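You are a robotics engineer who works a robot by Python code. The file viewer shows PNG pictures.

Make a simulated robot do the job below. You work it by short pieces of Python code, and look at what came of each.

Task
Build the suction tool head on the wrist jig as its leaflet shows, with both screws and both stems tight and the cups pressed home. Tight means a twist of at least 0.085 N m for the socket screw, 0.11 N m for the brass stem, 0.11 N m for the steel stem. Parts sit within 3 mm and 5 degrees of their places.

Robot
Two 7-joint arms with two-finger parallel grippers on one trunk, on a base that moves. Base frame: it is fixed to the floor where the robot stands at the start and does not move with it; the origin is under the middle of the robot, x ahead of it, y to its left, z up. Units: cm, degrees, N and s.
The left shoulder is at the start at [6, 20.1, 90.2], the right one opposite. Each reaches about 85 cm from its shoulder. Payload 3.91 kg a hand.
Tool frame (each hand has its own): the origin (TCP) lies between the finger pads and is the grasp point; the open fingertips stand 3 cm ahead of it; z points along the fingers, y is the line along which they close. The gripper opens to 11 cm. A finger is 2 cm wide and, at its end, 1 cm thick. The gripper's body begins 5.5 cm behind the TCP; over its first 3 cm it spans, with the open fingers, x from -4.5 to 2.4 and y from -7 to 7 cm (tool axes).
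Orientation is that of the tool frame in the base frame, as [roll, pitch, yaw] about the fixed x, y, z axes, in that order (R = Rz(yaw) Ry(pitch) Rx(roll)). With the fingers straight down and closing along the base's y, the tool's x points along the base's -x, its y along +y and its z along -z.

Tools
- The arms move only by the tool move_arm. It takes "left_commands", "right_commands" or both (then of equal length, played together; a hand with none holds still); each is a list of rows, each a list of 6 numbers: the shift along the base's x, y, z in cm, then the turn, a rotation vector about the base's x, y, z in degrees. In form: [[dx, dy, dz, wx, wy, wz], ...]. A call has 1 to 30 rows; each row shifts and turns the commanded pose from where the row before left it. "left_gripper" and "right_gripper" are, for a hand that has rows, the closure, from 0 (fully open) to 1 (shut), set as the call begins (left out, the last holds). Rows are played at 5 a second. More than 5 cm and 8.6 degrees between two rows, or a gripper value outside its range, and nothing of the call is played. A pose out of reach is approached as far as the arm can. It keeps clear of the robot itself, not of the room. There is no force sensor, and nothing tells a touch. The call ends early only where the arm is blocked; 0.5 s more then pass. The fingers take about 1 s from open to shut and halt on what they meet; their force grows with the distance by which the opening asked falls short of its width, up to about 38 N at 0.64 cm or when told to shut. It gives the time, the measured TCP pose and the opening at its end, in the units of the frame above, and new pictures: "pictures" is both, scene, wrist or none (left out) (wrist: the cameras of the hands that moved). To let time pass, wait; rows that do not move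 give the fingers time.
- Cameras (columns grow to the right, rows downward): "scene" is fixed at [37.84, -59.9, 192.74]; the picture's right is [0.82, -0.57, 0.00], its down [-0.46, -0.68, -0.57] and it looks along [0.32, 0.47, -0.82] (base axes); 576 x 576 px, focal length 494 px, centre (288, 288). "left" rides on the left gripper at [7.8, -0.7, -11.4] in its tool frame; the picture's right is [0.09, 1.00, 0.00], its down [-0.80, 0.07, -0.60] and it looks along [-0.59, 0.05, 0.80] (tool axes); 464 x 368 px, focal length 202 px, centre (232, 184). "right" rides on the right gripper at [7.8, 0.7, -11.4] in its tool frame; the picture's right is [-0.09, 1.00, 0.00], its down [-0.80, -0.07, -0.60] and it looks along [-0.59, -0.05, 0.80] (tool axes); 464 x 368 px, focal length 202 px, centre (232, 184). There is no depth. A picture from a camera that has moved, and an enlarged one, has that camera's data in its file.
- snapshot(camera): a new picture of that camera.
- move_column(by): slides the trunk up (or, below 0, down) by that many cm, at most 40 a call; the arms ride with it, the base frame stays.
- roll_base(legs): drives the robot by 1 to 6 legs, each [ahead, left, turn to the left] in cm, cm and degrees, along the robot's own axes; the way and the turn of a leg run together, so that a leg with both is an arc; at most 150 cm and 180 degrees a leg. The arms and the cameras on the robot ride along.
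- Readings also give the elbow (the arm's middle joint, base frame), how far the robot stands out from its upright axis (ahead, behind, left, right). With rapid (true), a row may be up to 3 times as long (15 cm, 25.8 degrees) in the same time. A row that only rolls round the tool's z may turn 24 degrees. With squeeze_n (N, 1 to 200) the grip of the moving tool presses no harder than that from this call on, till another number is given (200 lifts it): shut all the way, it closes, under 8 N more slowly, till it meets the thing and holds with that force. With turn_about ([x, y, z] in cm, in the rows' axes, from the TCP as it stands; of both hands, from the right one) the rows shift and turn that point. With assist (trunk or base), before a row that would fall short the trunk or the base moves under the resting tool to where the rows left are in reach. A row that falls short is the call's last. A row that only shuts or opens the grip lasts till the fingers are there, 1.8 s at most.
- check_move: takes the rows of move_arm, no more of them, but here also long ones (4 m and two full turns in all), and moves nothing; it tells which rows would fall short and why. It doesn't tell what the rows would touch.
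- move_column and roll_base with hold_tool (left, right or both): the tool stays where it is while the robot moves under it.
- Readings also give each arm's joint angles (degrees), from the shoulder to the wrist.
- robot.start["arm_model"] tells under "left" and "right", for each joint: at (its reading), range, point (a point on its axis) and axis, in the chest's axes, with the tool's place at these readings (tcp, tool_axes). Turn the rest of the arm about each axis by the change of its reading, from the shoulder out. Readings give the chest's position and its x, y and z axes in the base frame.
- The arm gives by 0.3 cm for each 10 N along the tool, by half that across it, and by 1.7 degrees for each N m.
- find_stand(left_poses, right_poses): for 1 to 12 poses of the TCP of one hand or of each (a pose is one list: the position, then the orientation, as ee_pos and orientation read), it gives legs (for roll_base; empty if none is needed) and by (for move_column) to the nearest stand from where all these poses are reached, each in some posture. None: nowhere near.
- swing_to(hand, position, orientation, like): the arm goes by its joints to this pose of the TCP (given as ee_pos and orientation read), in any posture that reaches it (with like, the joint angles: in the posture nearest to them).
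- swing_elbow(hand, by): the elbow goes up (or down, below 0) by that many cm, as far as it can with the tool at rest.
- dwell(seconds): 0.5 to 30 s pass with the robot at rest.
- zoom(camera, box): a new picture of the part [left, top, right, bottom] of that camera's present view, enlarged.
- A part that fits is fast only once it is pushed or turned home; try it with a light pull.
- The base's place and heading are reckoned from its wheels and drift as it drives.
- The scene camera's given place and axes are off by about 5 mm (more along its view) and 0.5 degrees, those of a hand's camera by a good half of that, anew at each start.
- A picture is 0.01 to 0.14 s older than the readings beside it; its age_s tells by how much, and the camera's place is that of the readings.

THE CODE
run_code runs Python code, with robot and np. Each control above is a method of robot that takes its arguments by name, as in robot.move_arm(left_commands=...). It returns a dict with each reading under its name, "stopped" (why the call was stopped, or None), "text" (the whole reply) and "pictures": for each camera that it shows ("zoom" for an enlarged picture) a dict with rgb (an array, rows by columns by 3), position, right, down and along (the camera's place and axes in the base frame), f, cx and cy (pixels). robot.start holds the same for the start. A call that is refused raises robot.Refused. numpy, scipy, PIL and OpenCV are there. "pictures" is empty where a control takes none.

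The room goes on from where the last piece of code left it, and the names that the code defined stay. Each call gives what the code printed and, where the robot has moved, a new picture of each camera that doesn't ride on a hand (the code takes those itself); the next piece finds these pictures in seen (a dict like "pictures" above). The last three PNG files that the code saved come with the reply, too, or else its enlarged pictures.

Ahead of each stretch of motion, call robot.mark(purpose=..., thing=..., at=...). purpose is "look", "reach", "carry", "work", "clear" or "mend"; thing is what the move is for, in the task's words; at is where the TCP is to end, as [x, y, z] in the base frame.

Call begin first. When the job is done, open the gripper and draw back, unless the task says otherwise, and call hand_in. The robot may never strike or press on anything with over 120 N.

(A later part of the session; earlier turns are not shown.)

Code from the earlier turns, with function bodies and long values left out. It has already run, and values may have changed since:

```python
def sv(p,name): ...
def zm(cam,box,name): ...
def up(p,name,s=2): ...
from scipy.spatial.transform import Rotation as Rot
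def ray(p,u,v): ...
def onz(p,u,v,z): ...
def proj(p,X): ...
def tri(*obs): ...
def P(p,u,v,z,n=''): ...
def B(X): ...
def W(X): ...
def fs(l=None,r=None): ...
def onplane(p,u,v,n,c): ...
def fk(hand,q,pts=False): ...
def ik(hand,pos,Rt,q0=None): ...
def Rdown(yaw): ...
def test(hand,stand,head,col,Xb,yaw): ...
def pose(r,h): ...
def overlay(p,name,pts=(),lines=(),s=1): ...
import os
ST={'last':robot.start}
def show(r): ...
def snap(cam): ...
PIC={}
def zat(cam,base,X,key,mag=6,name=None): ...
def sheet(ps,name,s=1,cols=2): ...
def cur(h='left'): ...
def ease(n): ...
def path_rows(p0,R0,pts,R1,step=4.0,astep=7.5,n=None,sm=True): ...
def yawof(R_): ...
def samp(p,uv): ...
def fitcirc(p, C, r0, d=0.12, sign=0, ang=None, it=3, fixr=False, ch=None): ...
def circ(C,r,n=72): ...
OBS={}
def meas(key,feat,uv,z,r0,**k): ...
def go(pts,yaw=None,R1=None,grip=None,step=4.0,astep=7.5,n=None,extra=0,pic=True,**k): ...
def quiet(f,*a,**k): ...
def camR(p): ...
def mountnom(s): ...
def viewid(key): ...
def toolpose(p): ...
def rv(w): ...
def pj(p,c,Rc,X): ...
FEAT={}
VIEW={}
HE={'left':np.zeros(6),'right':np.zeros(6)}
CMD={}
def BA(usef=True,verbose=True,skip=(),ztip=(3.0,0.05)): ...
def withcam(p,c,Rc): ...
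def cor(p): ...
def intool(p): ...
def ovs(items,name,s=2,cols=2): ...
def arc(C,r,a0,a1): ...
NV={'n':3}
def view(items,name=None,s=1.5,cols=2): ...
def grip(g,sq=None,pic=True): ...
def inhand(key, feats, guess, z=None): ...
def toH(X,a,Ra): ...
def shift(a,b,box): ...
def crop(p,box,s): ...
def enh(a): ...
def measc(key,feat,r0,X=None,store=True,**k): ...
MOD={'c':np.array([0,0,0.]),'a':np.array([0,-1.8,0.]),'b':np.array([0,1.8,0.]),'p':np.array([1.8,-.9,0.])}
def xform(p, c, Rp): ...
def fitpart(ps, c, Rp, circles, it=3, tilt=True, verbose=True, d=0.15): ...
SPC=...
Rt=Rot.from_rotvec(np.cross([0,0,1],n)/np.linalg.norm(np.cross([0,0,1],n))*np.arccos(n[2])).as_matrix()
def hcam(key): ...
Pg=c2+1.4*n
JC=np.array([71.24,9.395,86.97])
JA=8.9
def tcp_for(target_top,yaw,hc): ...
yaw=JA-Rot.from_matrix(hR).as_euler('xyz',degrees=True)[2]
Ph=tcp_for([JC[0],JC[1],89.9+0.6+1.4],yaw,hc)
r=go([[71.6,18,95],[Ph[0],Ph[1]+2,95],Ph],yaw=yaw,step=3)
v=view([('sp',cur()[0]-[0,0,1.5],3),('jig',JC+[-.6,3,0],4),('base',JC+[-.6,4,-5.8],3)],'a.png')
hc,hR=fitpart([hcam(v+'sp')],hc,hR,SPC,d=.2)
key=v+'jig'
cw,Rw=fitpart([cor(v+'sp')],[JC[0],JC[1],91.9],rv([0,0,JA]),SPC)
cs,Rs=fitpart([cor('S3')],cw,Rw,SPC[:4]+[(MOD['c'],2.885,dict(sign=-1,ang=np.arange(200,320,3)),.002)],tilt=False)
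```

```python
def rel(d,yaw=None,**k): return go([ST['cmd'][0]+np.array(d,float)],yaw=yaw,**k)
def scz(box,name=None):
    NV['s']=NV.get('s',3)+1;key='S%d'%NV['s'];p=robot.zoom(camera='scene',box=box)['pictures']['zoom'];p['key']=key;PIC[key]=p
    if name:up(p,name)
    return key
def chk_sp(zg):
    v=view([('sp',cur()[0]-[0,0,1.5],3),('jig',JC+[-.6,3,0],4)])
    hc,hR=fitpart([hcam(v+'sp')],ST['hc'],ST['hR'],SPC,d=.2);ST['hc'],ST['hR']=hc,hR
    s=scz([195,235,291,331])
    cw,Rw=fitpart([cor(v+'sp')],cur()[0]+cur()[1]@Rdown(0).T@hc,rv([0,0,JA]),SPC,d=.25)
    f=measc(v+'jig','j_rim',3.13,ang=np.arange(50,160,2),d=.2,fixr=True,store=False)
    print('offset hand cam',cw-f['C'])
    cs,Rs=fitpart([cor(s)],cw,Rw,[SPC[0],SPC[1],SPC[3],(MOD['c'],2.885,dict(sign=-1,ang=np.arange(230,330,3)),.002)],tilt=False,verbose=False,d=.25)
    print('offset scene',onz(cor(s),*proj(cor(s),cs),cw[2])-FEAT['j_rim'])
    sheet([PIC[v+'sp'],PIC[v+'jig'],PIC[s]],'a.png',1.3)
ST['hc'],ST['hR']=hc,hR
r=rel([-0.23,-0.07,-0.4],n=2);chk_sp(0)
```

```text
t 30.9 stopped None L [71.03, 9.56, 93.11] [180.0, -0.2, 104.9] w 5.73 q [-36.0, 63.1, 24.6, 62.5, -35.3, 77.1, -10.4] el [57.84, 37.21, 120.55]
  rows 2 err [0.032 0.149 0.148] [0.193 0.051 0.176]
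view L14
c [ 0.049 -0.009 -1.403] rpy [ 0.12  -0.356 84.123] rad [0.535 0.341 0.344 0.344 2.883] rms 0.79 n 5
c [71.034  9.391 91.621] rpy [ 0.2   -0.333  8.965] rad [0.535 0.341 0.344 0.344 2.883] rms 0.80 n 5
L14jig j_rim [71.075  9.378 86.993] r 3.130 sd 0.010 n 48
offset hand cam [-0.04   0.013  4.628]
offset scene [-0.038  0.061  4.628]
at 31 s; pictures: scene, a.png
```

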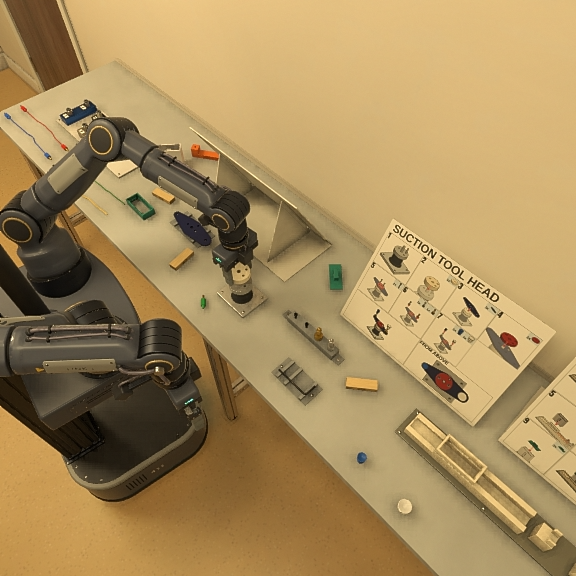

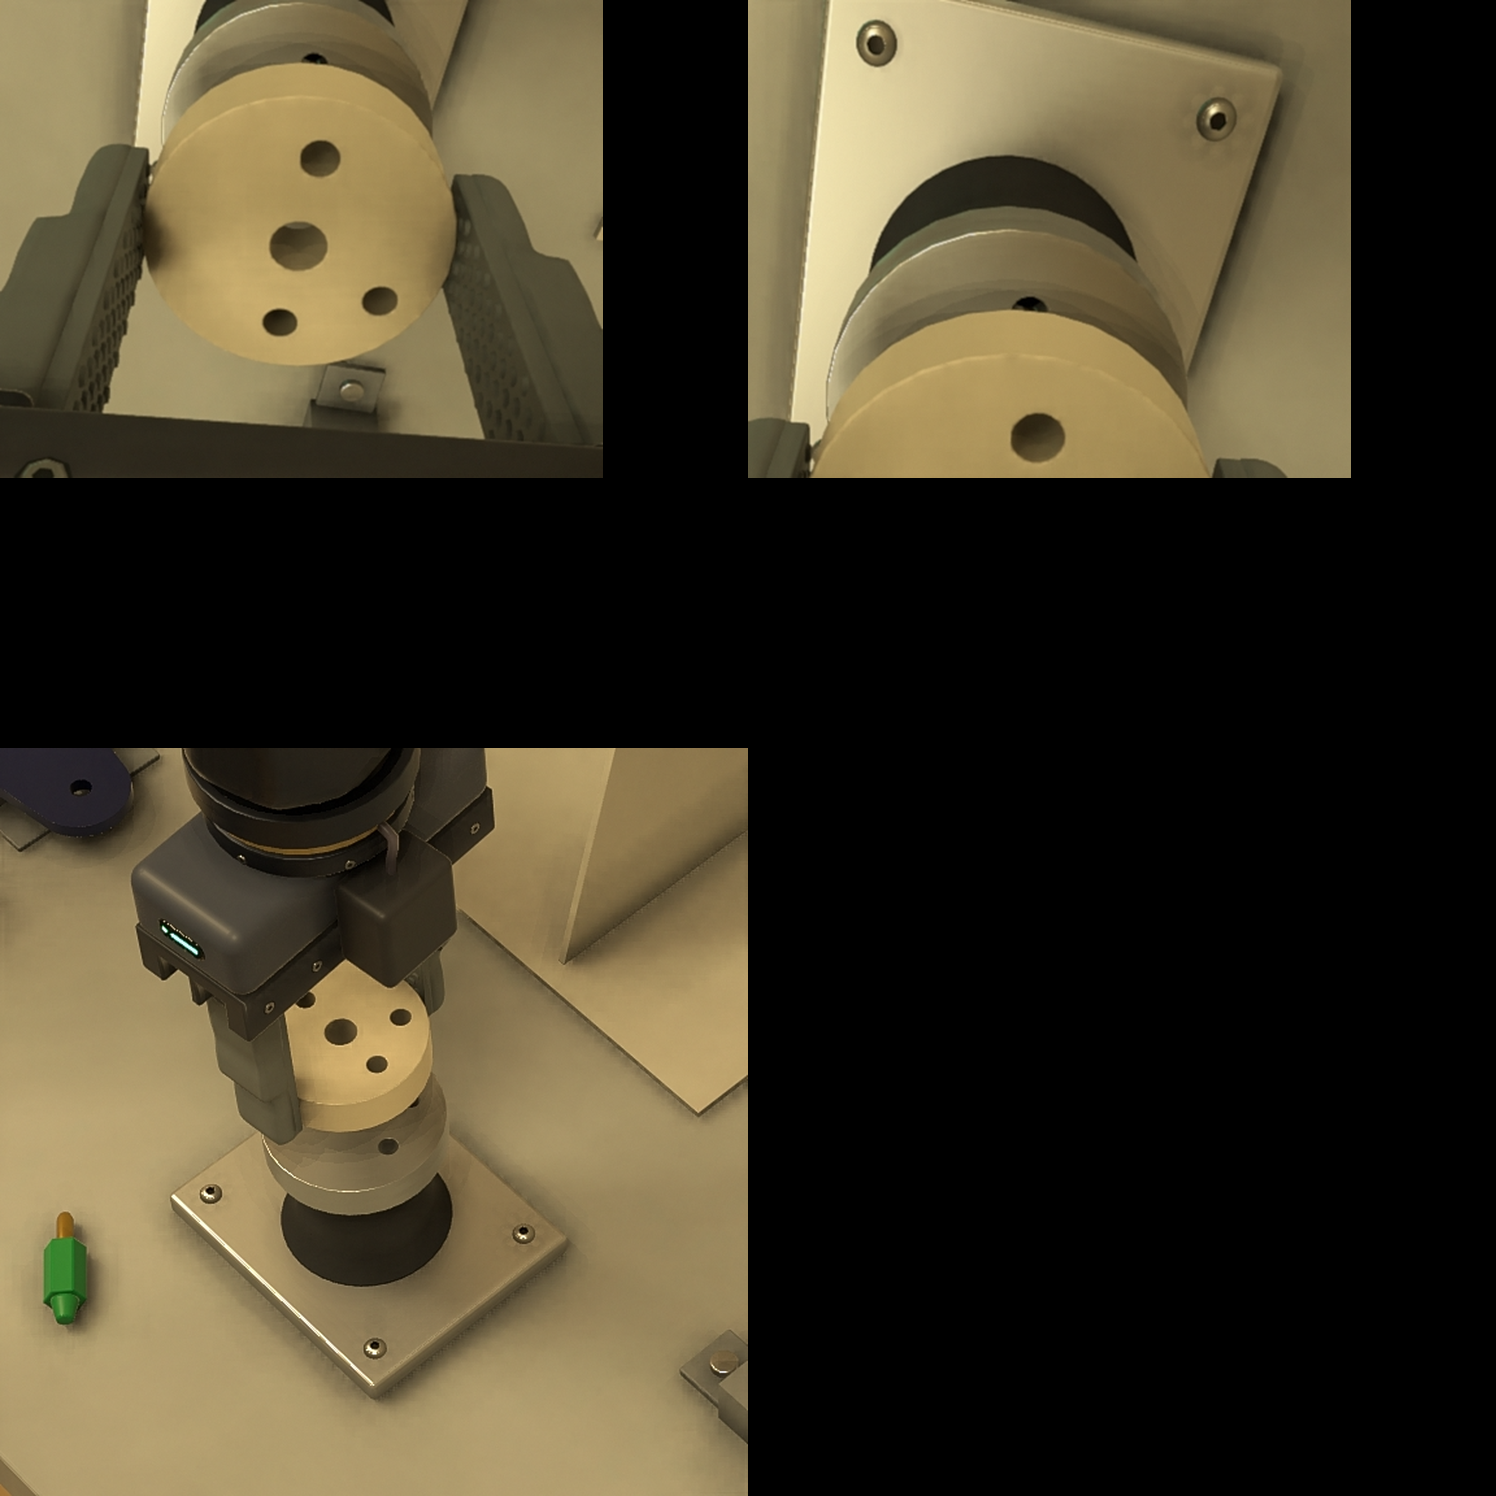

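```python
r=rel([0.03,-0.02,-1.3],n=4);chk_sp(0)
```

```text
t 32.1 stopped None L [70.97, 9.56, 91.79] [-179.9, -0.1, 104.9] w 5.73 q [-35.6, 64.0, 24.2, 63.4, -35.6, 75.5, -10.2] el [58.41, 37.01, 120.07]
  rows 4 err [-0.058  0.169  0.128] [0.071 0.122 0.176]
view L15
c [ 0.039 -0.012 -1.386] rpy [ 0.228 -0.352 84.13 ] rad [0.534 0.345 0.345 0.342 2.882] rms 0.85 n 5
c [71.039  9.426 90.309] rpy [ 0.303 -0.258  8.935] rad [0.534 0.345 0.345 0.342 2.881] rms 0.88 n 5
L15jig j_rim [71.032  9.413 86.993] r 3.130 sd 0.005 n 47
offset hand cam [0.007 0.013 3.316]
offset scene [0.007 0.019 3.316]
at 32 s; pictures: scene, a.png
```

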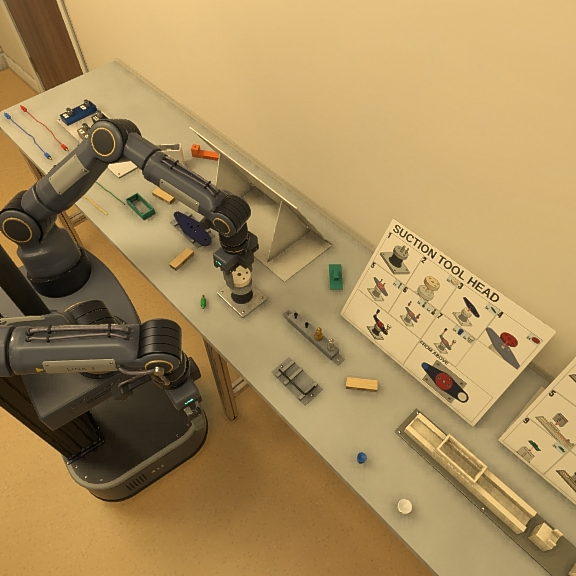

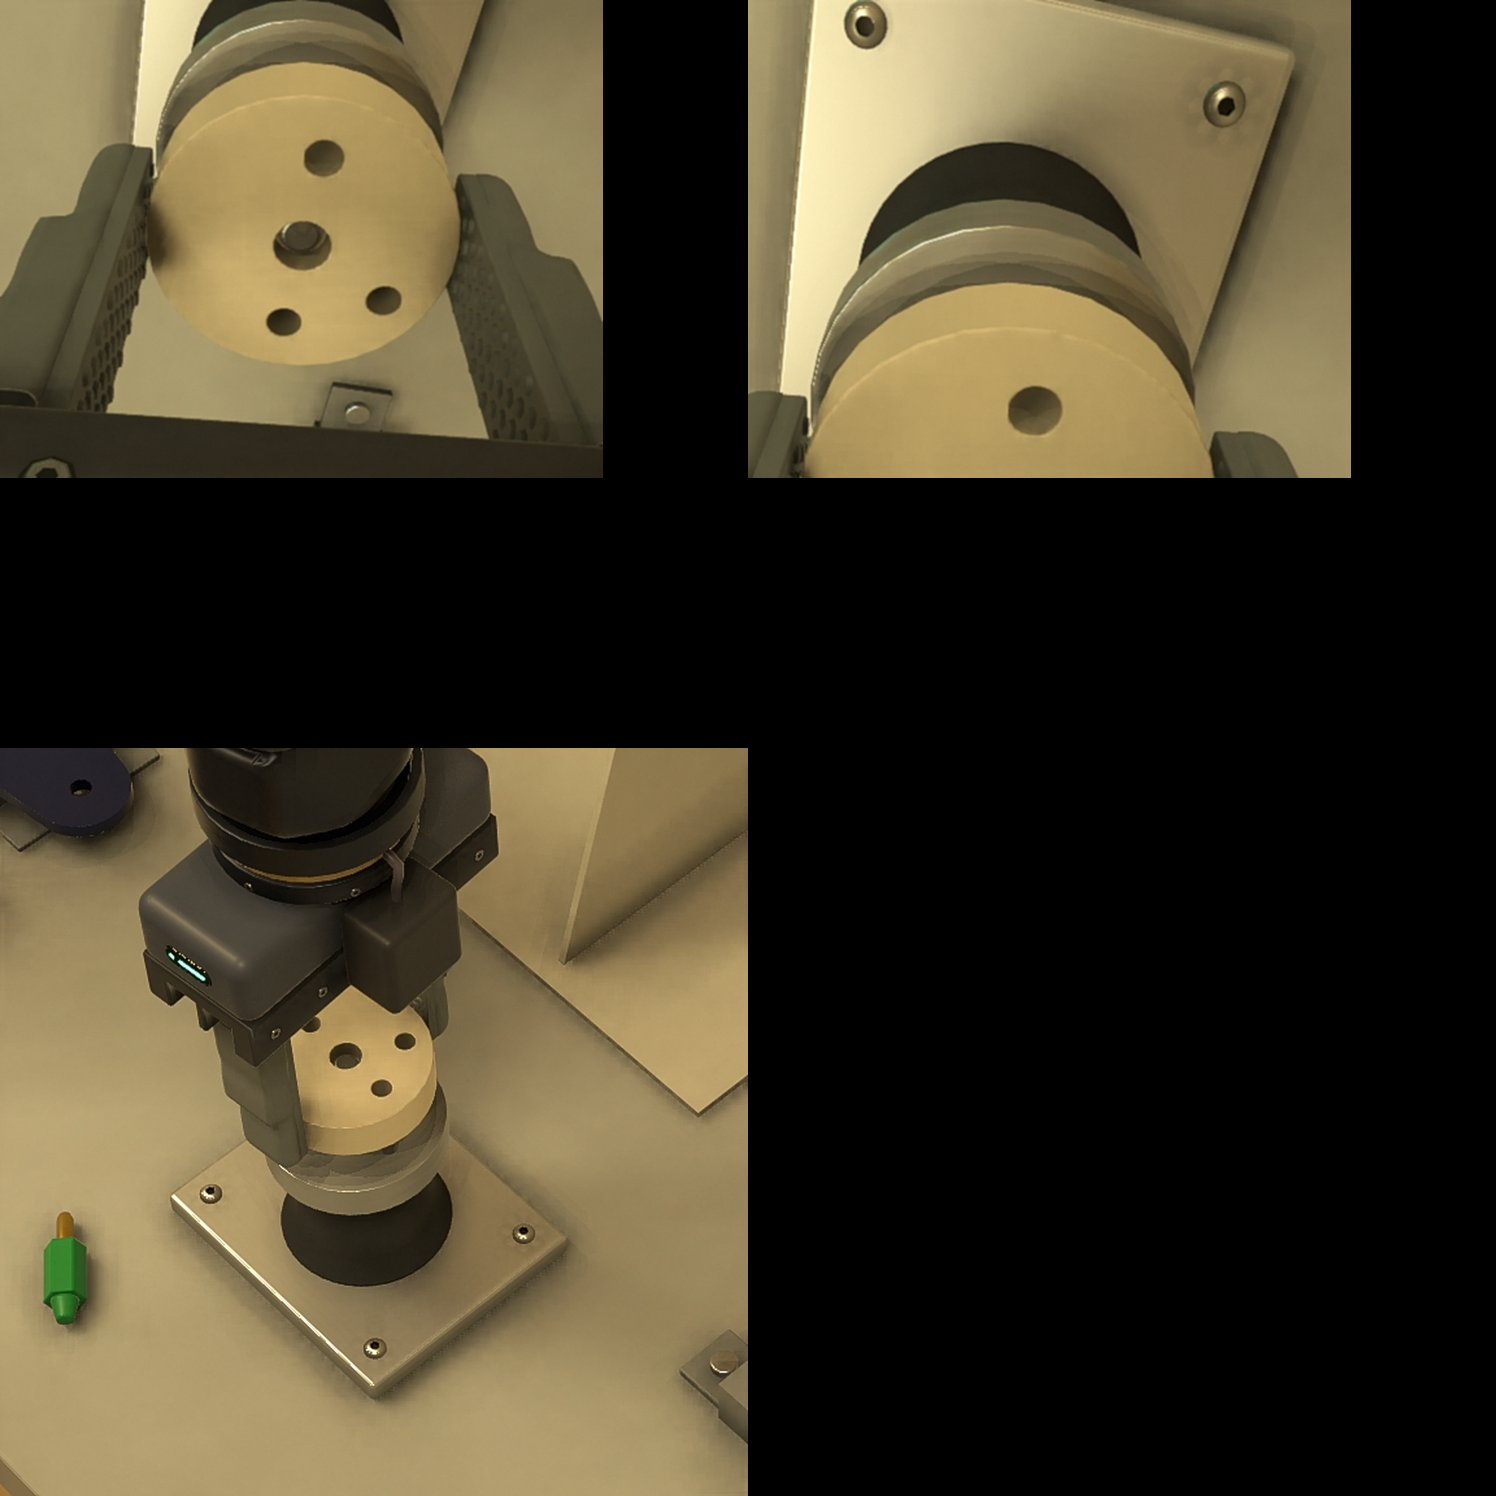

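```python
r=rel([0,0,-1.68],n=4);chk_sp(0)
robot.mark(purpose='clear',thing='spacer',at=[71.0,11.0,95.0])
r=grip(0.33)
v=view([('sp',JC+[0,0,1.5],3),('jig',JC+[-.6,3,0],4)],'b.png')
cw,Rw=fitpart([cor(v+'sp')],JC+[-.1,0,1.5],rv([0,0,JA]),SPC,d=.2)
f=measc(v+'jig','j_rim',3.13,ang=np.arange(50,160,2),d=.12,fixr=True,store=False)
```

```text
t 33.2 stopped None L [71.0, 9.54, 90.02] [180.0, -0.1, 104.9] w 5.73 q [-34.4, 65.4, 25.3, 64.7, -37.7, 73.6, -9.0] el [59.04, 37.01, 119.38]
  rows 4 err [-0.028  0.149  0.038] [0.097 0.026 0.176]
view L16
c [ 0.02  -0.016 -1.361] rpy [ 0.375 -0.211 84.121] rad [0.542 0.344 0.344 0.35  2.881] rms 1.03 n 5
c [71.016  9.408 88.64 ] rpy [ 0.364 -0.198  8.944] rad [0.542 0.344 0.344 0.349 2.882] rms 1.03 n 5
L16jig j_rim [71.02   9.348 86.993] r 3.130 sd 0.014 n 49
offset hand cam [-0.004  0.06   1.647]
offset scene [-0.008  0.026  1.647]
t 33.7 stopped None L [71.04, 9.52, 89.94] [-179.9, -0.2, 104.9] w 7.32 q [-34.5, 65.6, 25.3, 64.5, -37.7, 73.7, -9.0] el [59.07, 37.29, 119.16]
view L17
c [71.04   9.387 88.655] rpy [-0.273 -0.097  8.757] rad [0.544 0.343 0.345 0.352 2.88 ] rms 1.03 n 5
L17jig j_rim [71.083  9.323 86.993] r 3.130 sd 0.006 n 45
at 34 s; pictures: scene, a.png, b.png
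```

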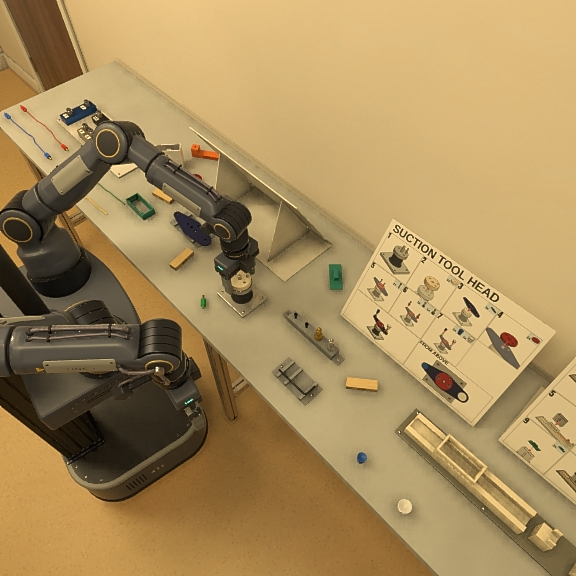

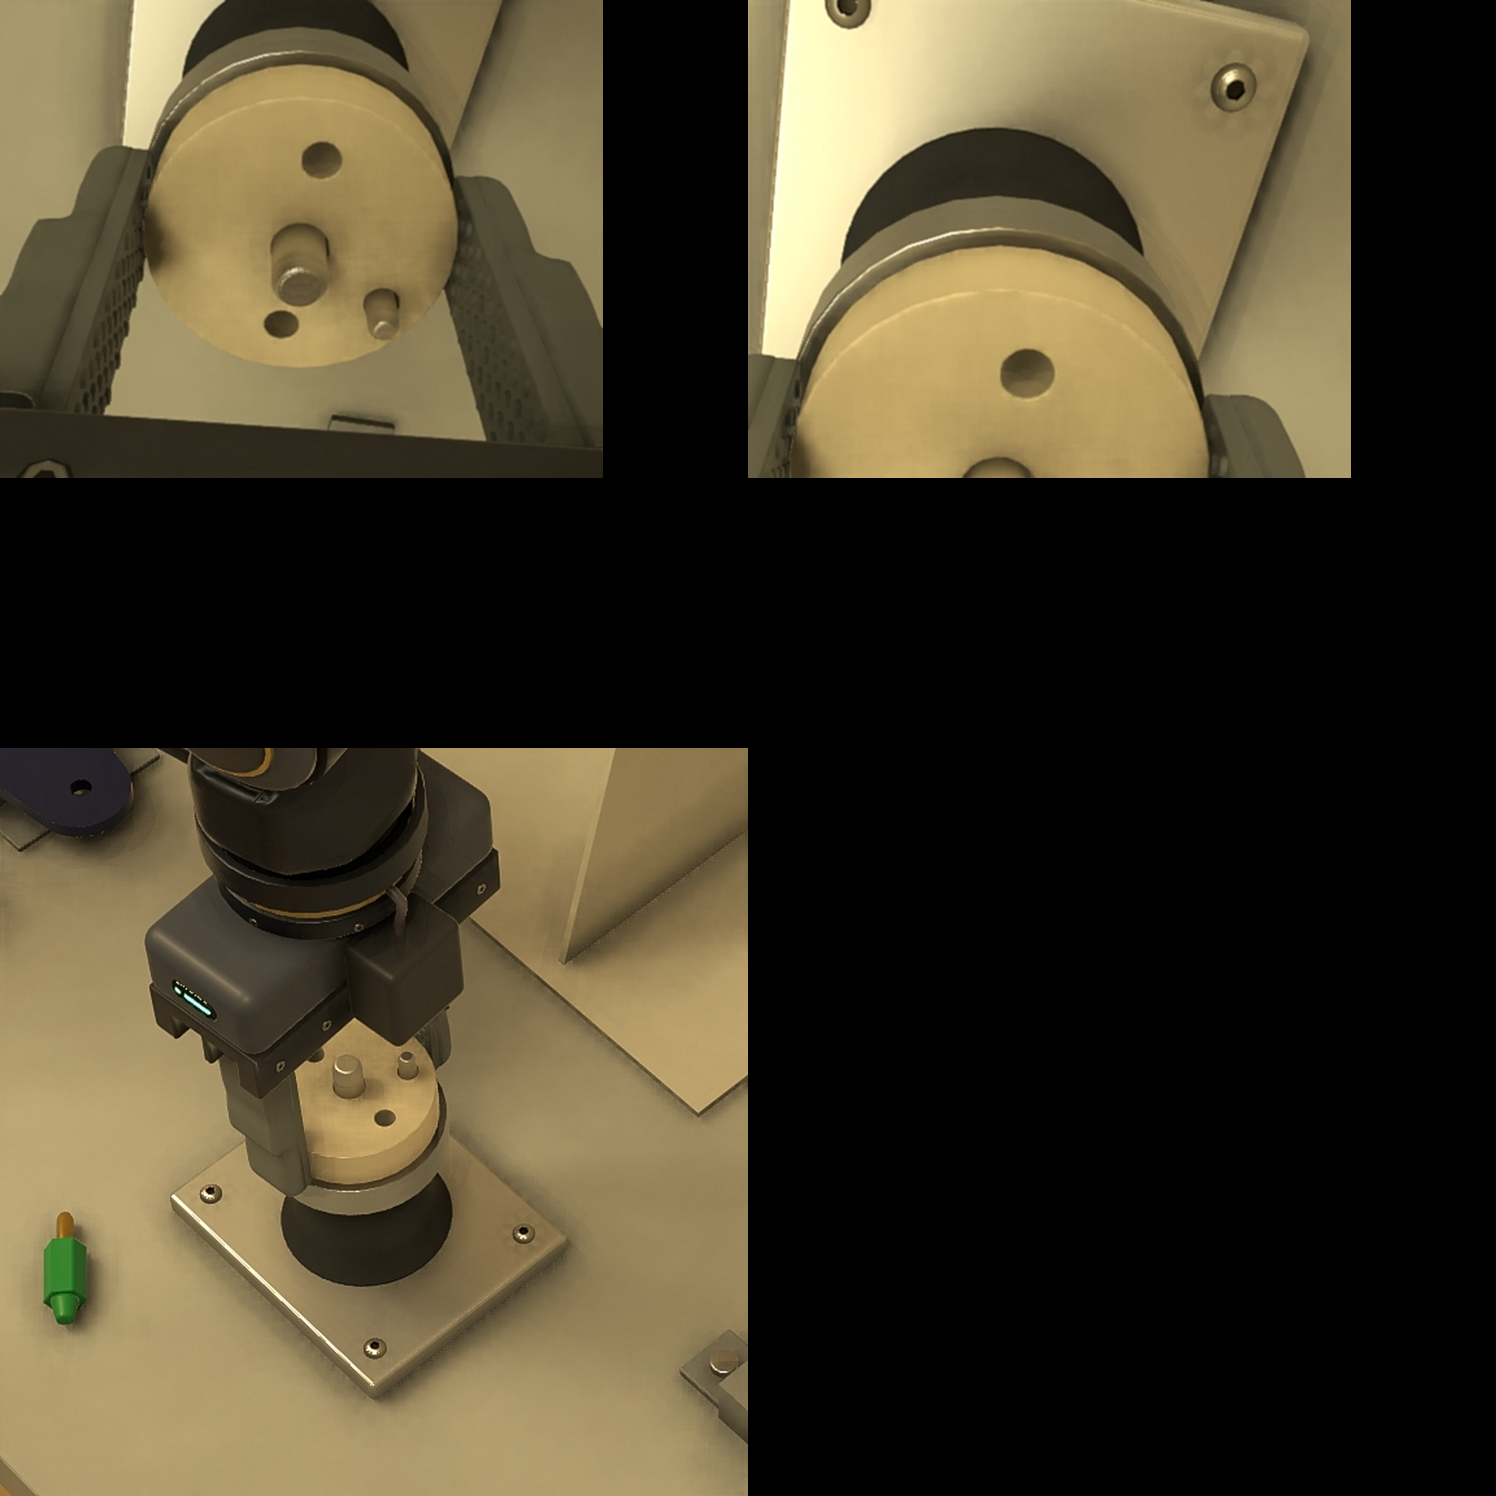

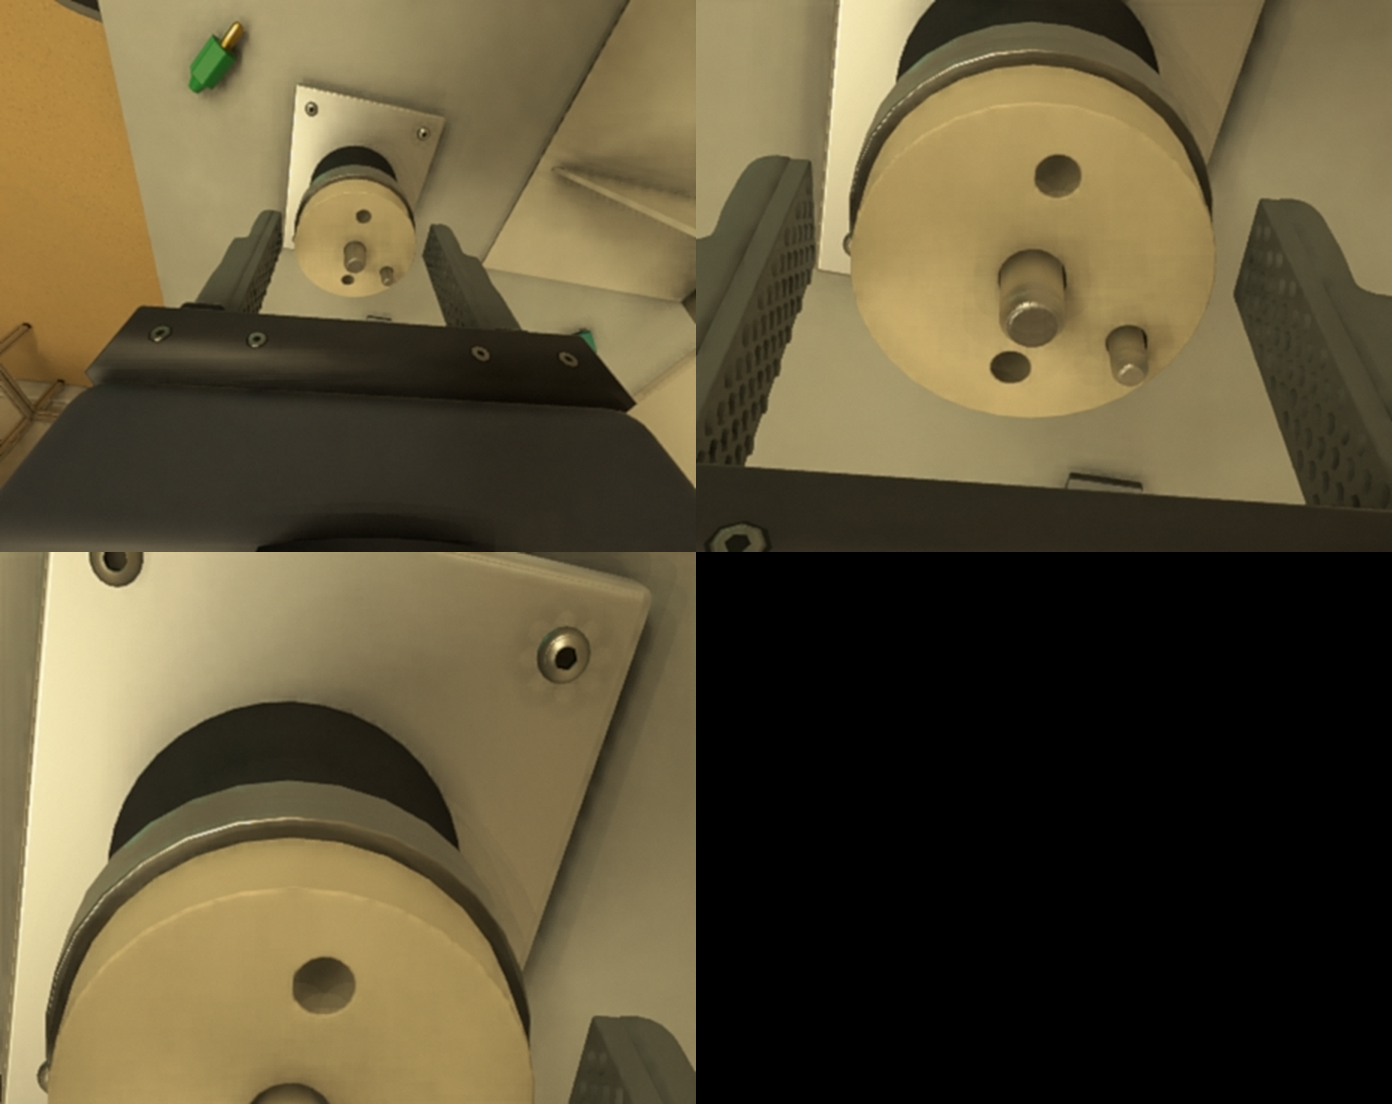

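```python
def zscan(p,C,r,ang,zs,sign=0,ch=None):
    A=np.radians(np.asarray(ang,float));U=np.stack([np.cos(A),np.sin(A),0*A],1)
    X=np.asarray(C,float)+r*U[None]+np.array([0,0,1.])*np.asarray(zs)[:,None,None]
    I=samp(p,proj(p,X));G=np.gradient(I,axis=0);g=np.linalg.norm(G.mean(1),axis=1)
    pk=[i for i in range(1,len(g)-1) if g[i]>g[i-1] and g[i]>=g[i+1]];pk=sorted(pk,key=lambda i:-g[i])[:4]
    return [(round(float(zs[i]),3),round(float(g[i]),2)) for i in pk]
q=hcam('L11sp');c_,R_=fitpart([q],[0.08,0,-1.42],hR,SPC)
print(zscan(xform(q,c_,R_),[0,0,0],2.884,np.arange(70,125),np.arange(-2.2,.3,.01)))
print('scene held',zscan(cor('S3'),[71.353,9.465,92.034],2.884,np.arange(255,300),np.arange(-2.2,.3,.01)))
s=scz([195,235,291,331],'a.png')
print('scene now spacer',zscan(cor(s),[JC[0]-.12,JC[1],0],2.884,np.arange(255,300),np.arange(86.5,89.2,.01)))
print('scene now flange',zscan(cor(s),[JC[0]-.12,JC[1],0],3.13,np.arange(255,300),np.arange(85.5,87.3,.01)))
```

```text
c [ 0.051 -0.01  -1.403] rpy [-0.042 -0.313 84.082] rad [0.534 0.342 0.344 0.342 2.884] rms 0.71 n 5
[(-1.57, 4.4), (-0.01, 2.58), (0.15, 0.52), (-2.02, 0.16)]
scene held [(-1.58, 8.03), (-0.05, 2.39), (-2.16, 1.02), (-1.85, 0.18)]
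scene now spacer [(87.11, 6.55), (88.65, 2.73), (86.68, 2.31), (86.9, 0.66)]
scene now flange [(85.65, 6.89), (87.07, 3.11), (85.85, 0.26), (86.3, 0.07)]
at 34 s; pictures: a.png
```

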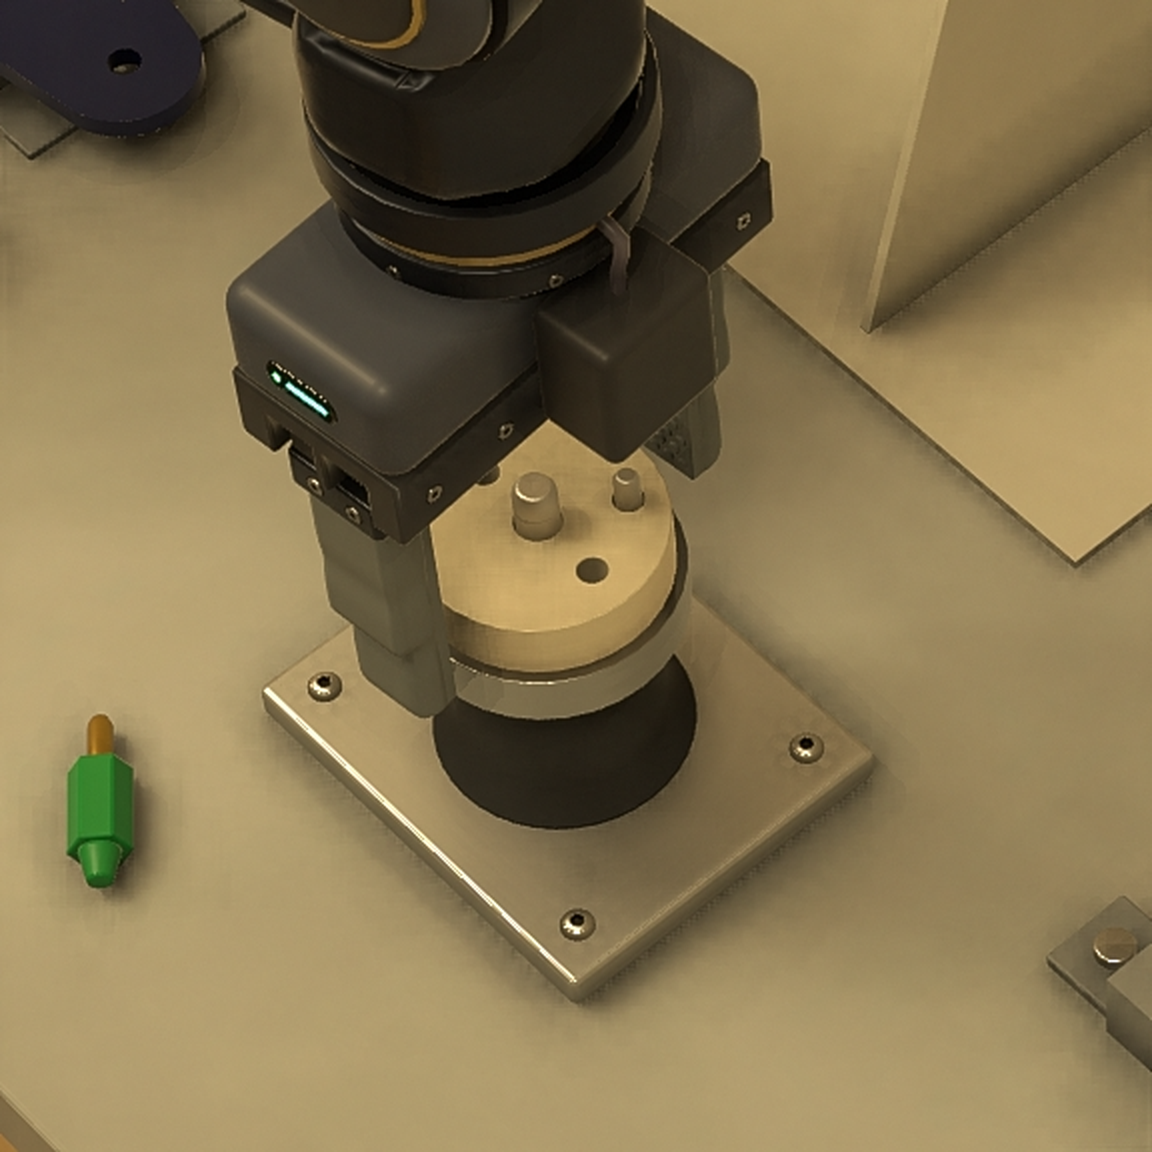

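```python
print({k:FEAT[k] for k in FEAT if k[:2] in('pl','cp','sp')})
PC=FEAT['pl_c'];u=FEAT['pl_n']-FEAT['pl_w'];PA=np.degrees(np.arctan2(u[1],u[0]))-90;print(PA)
Rz=rv([0,0,PA])
for n in('pl_w','pl_b','pl_a','pl_n','pl_p'):print(n,Rz.T@(FEAT[n]-PC))
def rscan(p,C,ang,rs):
    A=np.radians(np.asarray(ang,float));U=np.stack([np.cos(A),np.sin(A),0*A],1)
    X=np.asarray(C,float)+np.asarray(rs)[:,None,None]*U[None]
    I=samp(p,proj(p,X));G=np.gradient(I,axis=0);g=np.linalg.norm(G.mean(1),axis=1)
    pk=[i for i in range(1,len(g)-1) if g[i]>g[i-1] and g[i]>=g[i+1]];pk=sorted(pk,key=lambda i:-g[i])[:3]
    return [(round(float(rs[i]),3),round(float(g[i]),2)) for i in pk]
for k in('L1plate','R1plate','L7plate'):
    print(k,rscan(cor(k),PC,PA+np.arange(-4,5),np.arange(2,3.5,.01)),rscan(cor(k),PC,PA+180+np.arange(-4,5),np.arange(2,3.5,.01)))
robot.mark(purpose='reach',thing='arm plate',at=[float(PC[0]),float(PC[1]),83.8])
p0=ST['cmd'][0]
r=go([p0+[0,0.3,5.5],[PC[0],PC[1]-6,95],[PC[0],PC[1],89.5]],yaw=PA-90,step=4)
v=view([('plate',PC,2.2),('cap',FEAT['cp_c'],6)],'a.png')
```

```text
{'cp_a': array([80.736, 55.718, 80.814]), 'cp_b': array([83.518, 58.006, 80.815]), 'cp_c': array([82.122, 56.857, 80.818]), 'cp_p': array([82.573, 54.895, 80.821]), 'pl_a': array([71.084, 39.94 , 81.815]), 'pl_b': array([71.576, 36.378, 81.822]), 'pl_c': array([71.327, 38.157, 81.818]), 'pl_n': array([70.337, 45.282, 81.803]), 'pl_p': array([73.237, 37.513, 81.825]), 'pl_w': array([72.265, 31.425, 81.827]), 'sp_a': array([84.895, 77.349, 81.587]), 'sp_b': array([88.139, 78.92 , 81.595]), 'sp_c': array([86.518, 78.133, 81.594]), 'sp_p': array([86.491, 76.121, 81.599]), 'sp_rim': array([86.521, 78.135, 81.583])}
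7.922456865121944
pl_w [ 0.001 -6.797  0.008]
pl_b [ 0.001 -1.797  0.003]
pl_a [ 0.004  1.799 -0.003]
pl_n [ 0.001  7.193 -0.015]
pl_p [ 1.802 -0.902  0.007]
L1plate [(3.34, 2.19), (2.9, 2.18), (3.23, 2.16)] [(2.87, 14.56), (3.05, 4.64), (2.95, 1.14)]
R1plate [(2.89, 4.7), (3.16, 3.15), (3.4, 0.96)] [(2.86, 3.15), (3.34, 1.54), (3.05, 1.06)]
L7plate [(2.88, 7.73), (3.06, 2.93), (3.35, 0.49)] [(2.88, 7.24), (3.45, 4.2), (3.29, 1.69)]
t 36.5 stopped None L [71.2, 38.4, 89.54] [-179.8, 0.1, 98.2] w 7.32 q [-0.1, 35.2, 25.1, 103.7, -38.8, 58.8, -35.0] el [52.93, 58.01, 126.17]
  rows 11 err [-0.127  0.243  0.04 ] [-0.127  0.184  0.277]
view L18
at 36 s; pictures: scene, a.png
```

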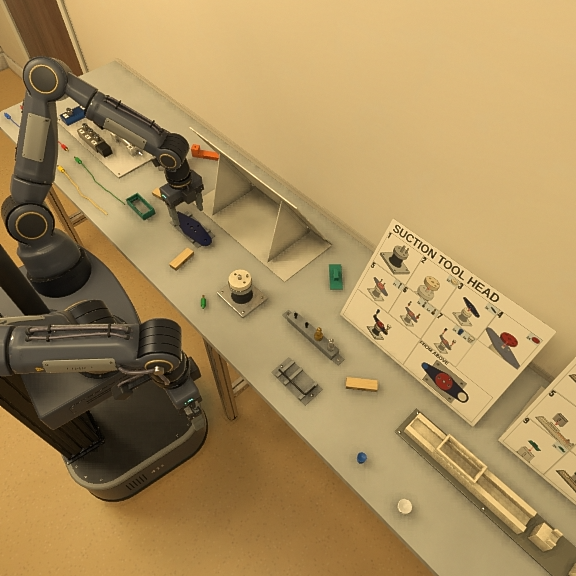

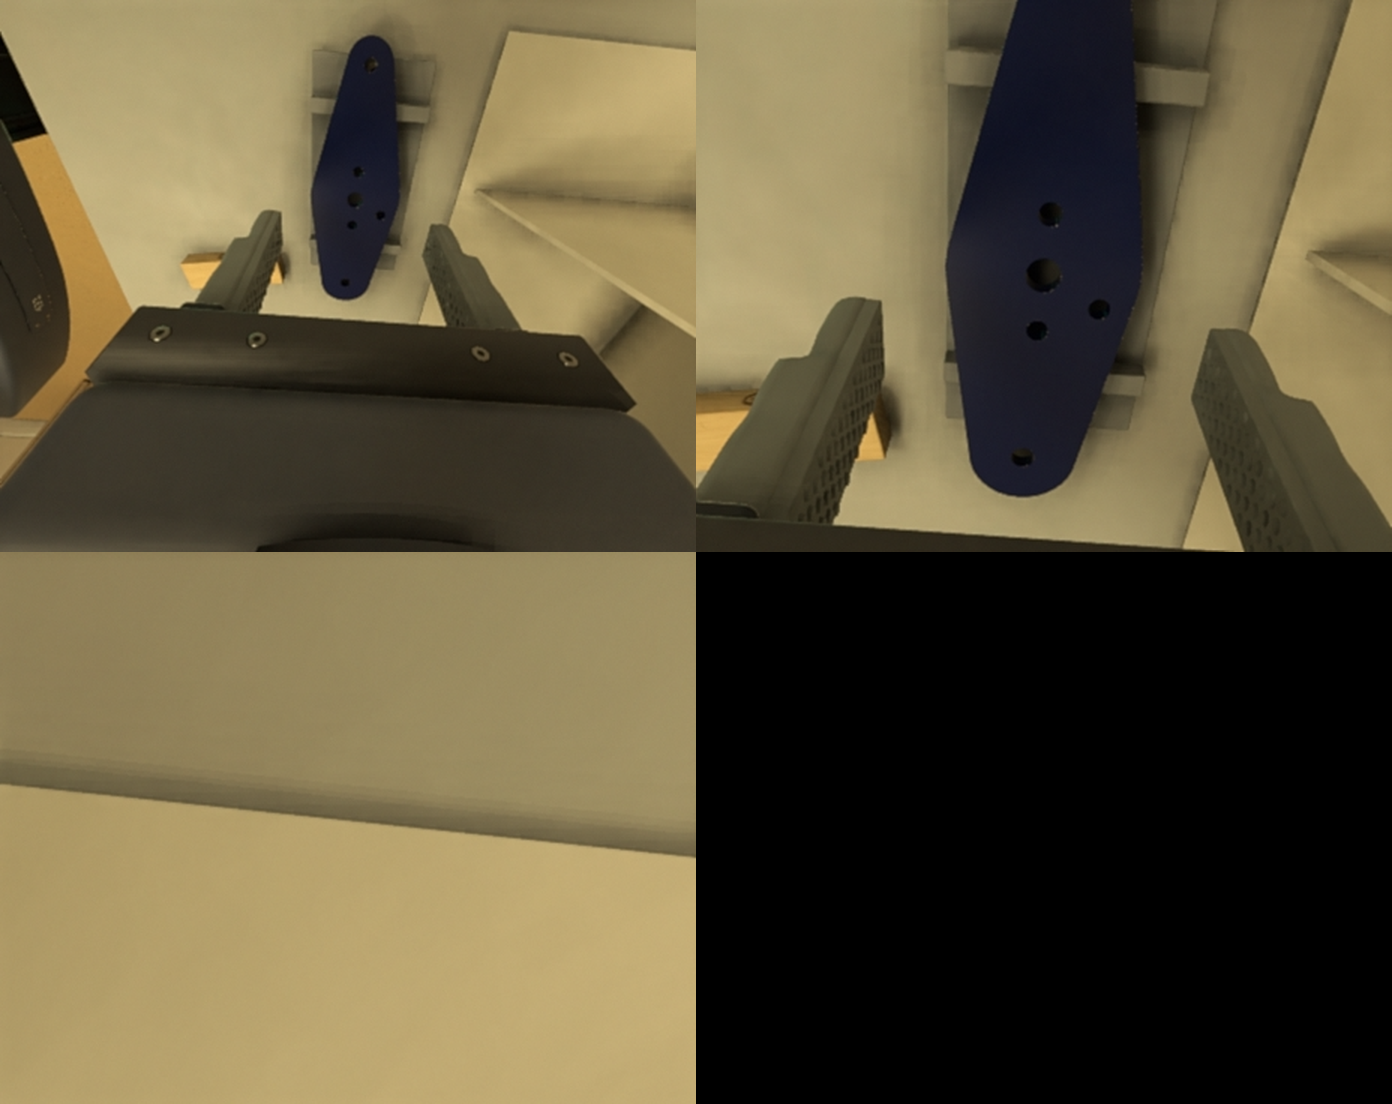

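```python
kwp=dict(sign=1,ch=(-.5,-.5,1.5))
PLC=[(MOD['c'],.51,kwp,.01),(MOD['a'],.32,kwp,.01),(MOD['b'],.32,kwp,.01),(MOD['p'],.32,kwp,.01),(np.array([0,-6.8,0.]),.4,kwp,.01),(np.array([0,7.2,0.]),.3,kwp,.01)]
def cmdcam(key):
    a_,Ra=CMD[viewid(key)];t,Rm=HE['mount'];return withcam(PIC[key],a_+Ra@t,Ra@Rm)
c1,R1_=fitpart([cor(v+'plate')],PC,rv([0,0,PA]),PLC,d=.2,tilt=False)
c2,R2_=fitpart([cmdcam(v+'plate')],c1+[0.1,-.15,0],rv([0,0,PA]),PLC,d=.2,tilt=False)
print('thick',zscan(xform(cor('L7plate'),PC,rv([0,0,PA])),[0,-6.8,0],2.0,np.arange(250,290),np.arange(-1.2,.3,.01)),rscan(xform(cor('L1plate'),PC,rv([0,0,PA])),[0,-6.8,0],np.arange(250,290),np.arange(1.5,2.6,.01)))
r=go([[c2[0],c2[1],c2[2]+1.9]],step=2.4)
v=view([('plate',PC,2.2)])
hc,hR=fitpart([hcam(v+'plate')],[0,0,-1.9],rv([0,0,90]),PLC,d=.2)
r=grip(1.0,12)
v=view([('plate',PC,2.2)],'a.png')
hc,hR=fitpart([hcam(v+'plate')],hc,hR,PLC,d=.2)
```

```text
c [71.315 38.153 81.804] rpy [-0.    -0.     7.809] rad [0.514 0.32  0.324 0.316 0.392 0.3  ] rms 1.28 n 5
c [71.408 38.063 81.818] rpy [ 0.    -0.     7.602] rad [0.515 0.321 0.325 0.317 0.393 0.3  ] rms 1.31 n 5
thick [(-0.31, 1.53), (0.28, 0.3), (-0.88, 0.27), (-0.84, 0.27)] [(1.87, 16.25), (2.33, 0.5), (2.12, 0.47)]
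t 37.6 stopped None L [71.48, 38.36, 83.86] [-179.8, 0.1, 98.3] w 7.32 q [-0.3, 41.6, 21.0, 105.4, -44.0, 50.9, -31.7] el [55.96, 57.16, 124.11]
  rows 4 err [0.072 0.297 0.142] [-0.127  0.184  0.377]
view L19
c [ 0.051 -0.173 -1.851] rpy [ 0.954 -0.388 89.651] rad [0.516 0.321 0.328 0.324 0.432 0.3  ] rms 1.12 n 5
t 39.3 stopped None L [71.35, 38.37, 83.93] [180.0, -0.1, 98.1] w 5.73 q [-0.5, 41.5, 20.9, 105.6, -44.2, 50.9, -31.5] el [55.99, 57.33, 124.09]
view L20
c [ 0.029 -0.006 -1.889] rpy [ 0.177  0.049 89.554] rad [0.517 0.323 0.329 0.326 0.386 0.3  ] rms 1.06 n 5
at 39 s; pictures: scene, a.png
```

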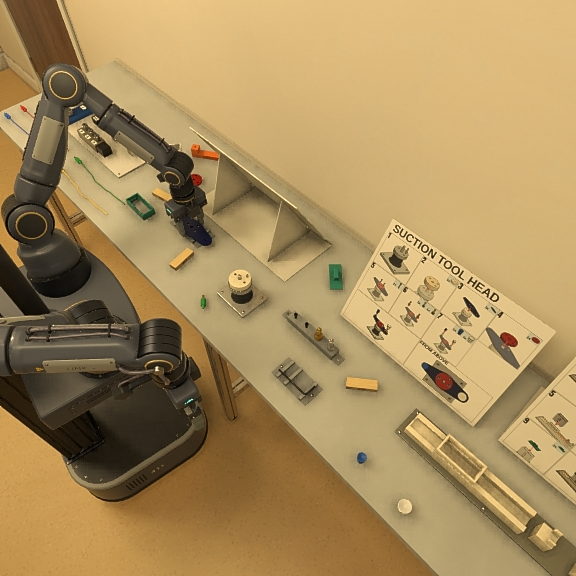

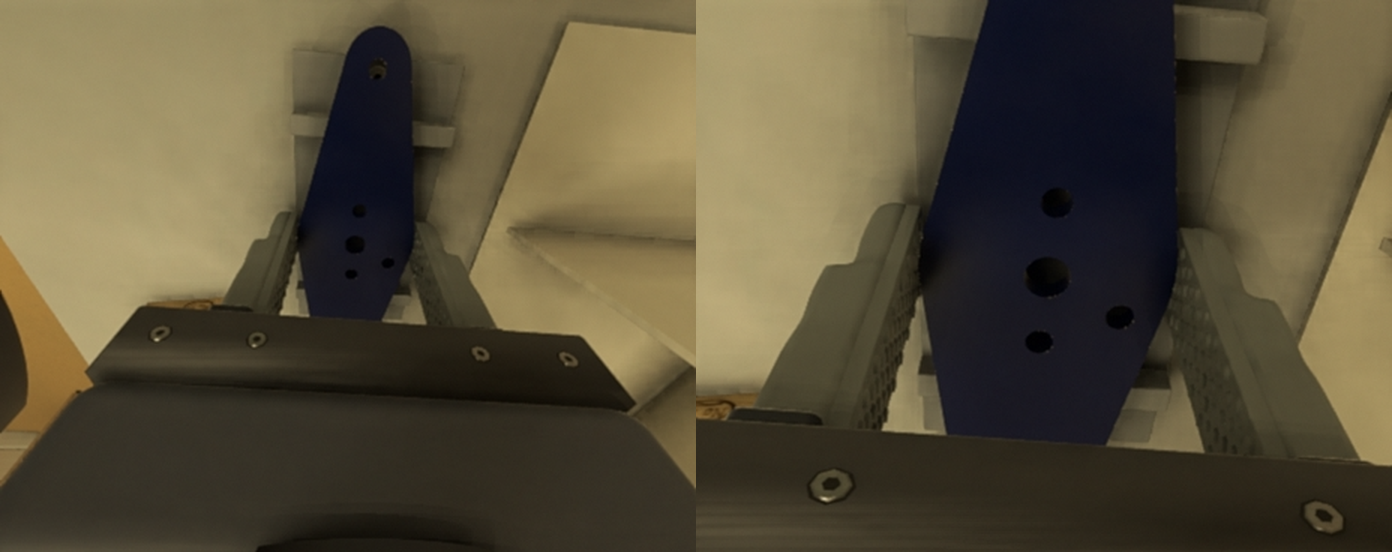

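```python
PLC2=[PLC[i] for i in(0,1,2,3,5)]
def plate_in_hand(name=None,extra=[]):
    a_,Ra=cur();T_=lambda X:a_+Ra@Rdown(0).T@(ST['hc']+ST['hR']@np.array(X,float))
    v=view([('pc',T_([.4,0,0]),4),('pn',T_([0,7.2,0]),6)]+extra,name)
    ST['hc'],ST['hR']=fitpart([hcam(v+'pc'),hcam(v+'pn')],ST['hc'],ST['hR'],PLC2,d=.15);return v
ST['hc'],ST['hR']=hc,hR
import warnings;warnings.filterwarnings('ignore')
v=plate_in_hand()
r=rel([0,0,1.5],n=3)
v=plate_in_hand('a.png')
```

```text
view L21
c [ 0.041 -0.004 -1.908] rpy [-0.078  0.167 89.523] rad [0.523 0.331 0.337 0.332 0.325] rms 0.61 n 5
t 40.4 stopped None L [71.36, 38.07, 85.2] [180.0, -0.1, 98.0] w 5.73 q [-0.8, 40.0, 21.9, 105.0, -42.7, 52.9, -32.4] el [55.12, 57.27, 124.68]
  rows 3 err [-0.048  0.007 -0.018] [0.099 0.014 0.078]
view L22
c [ 0.041 -0.006 -1.908] rpy [-0.07   0.038 89.592] rad [0.524 0.334 0.336 0.332 0.326] rms 0.65 n 5
at 40 s; pictures: scene, a.png
```

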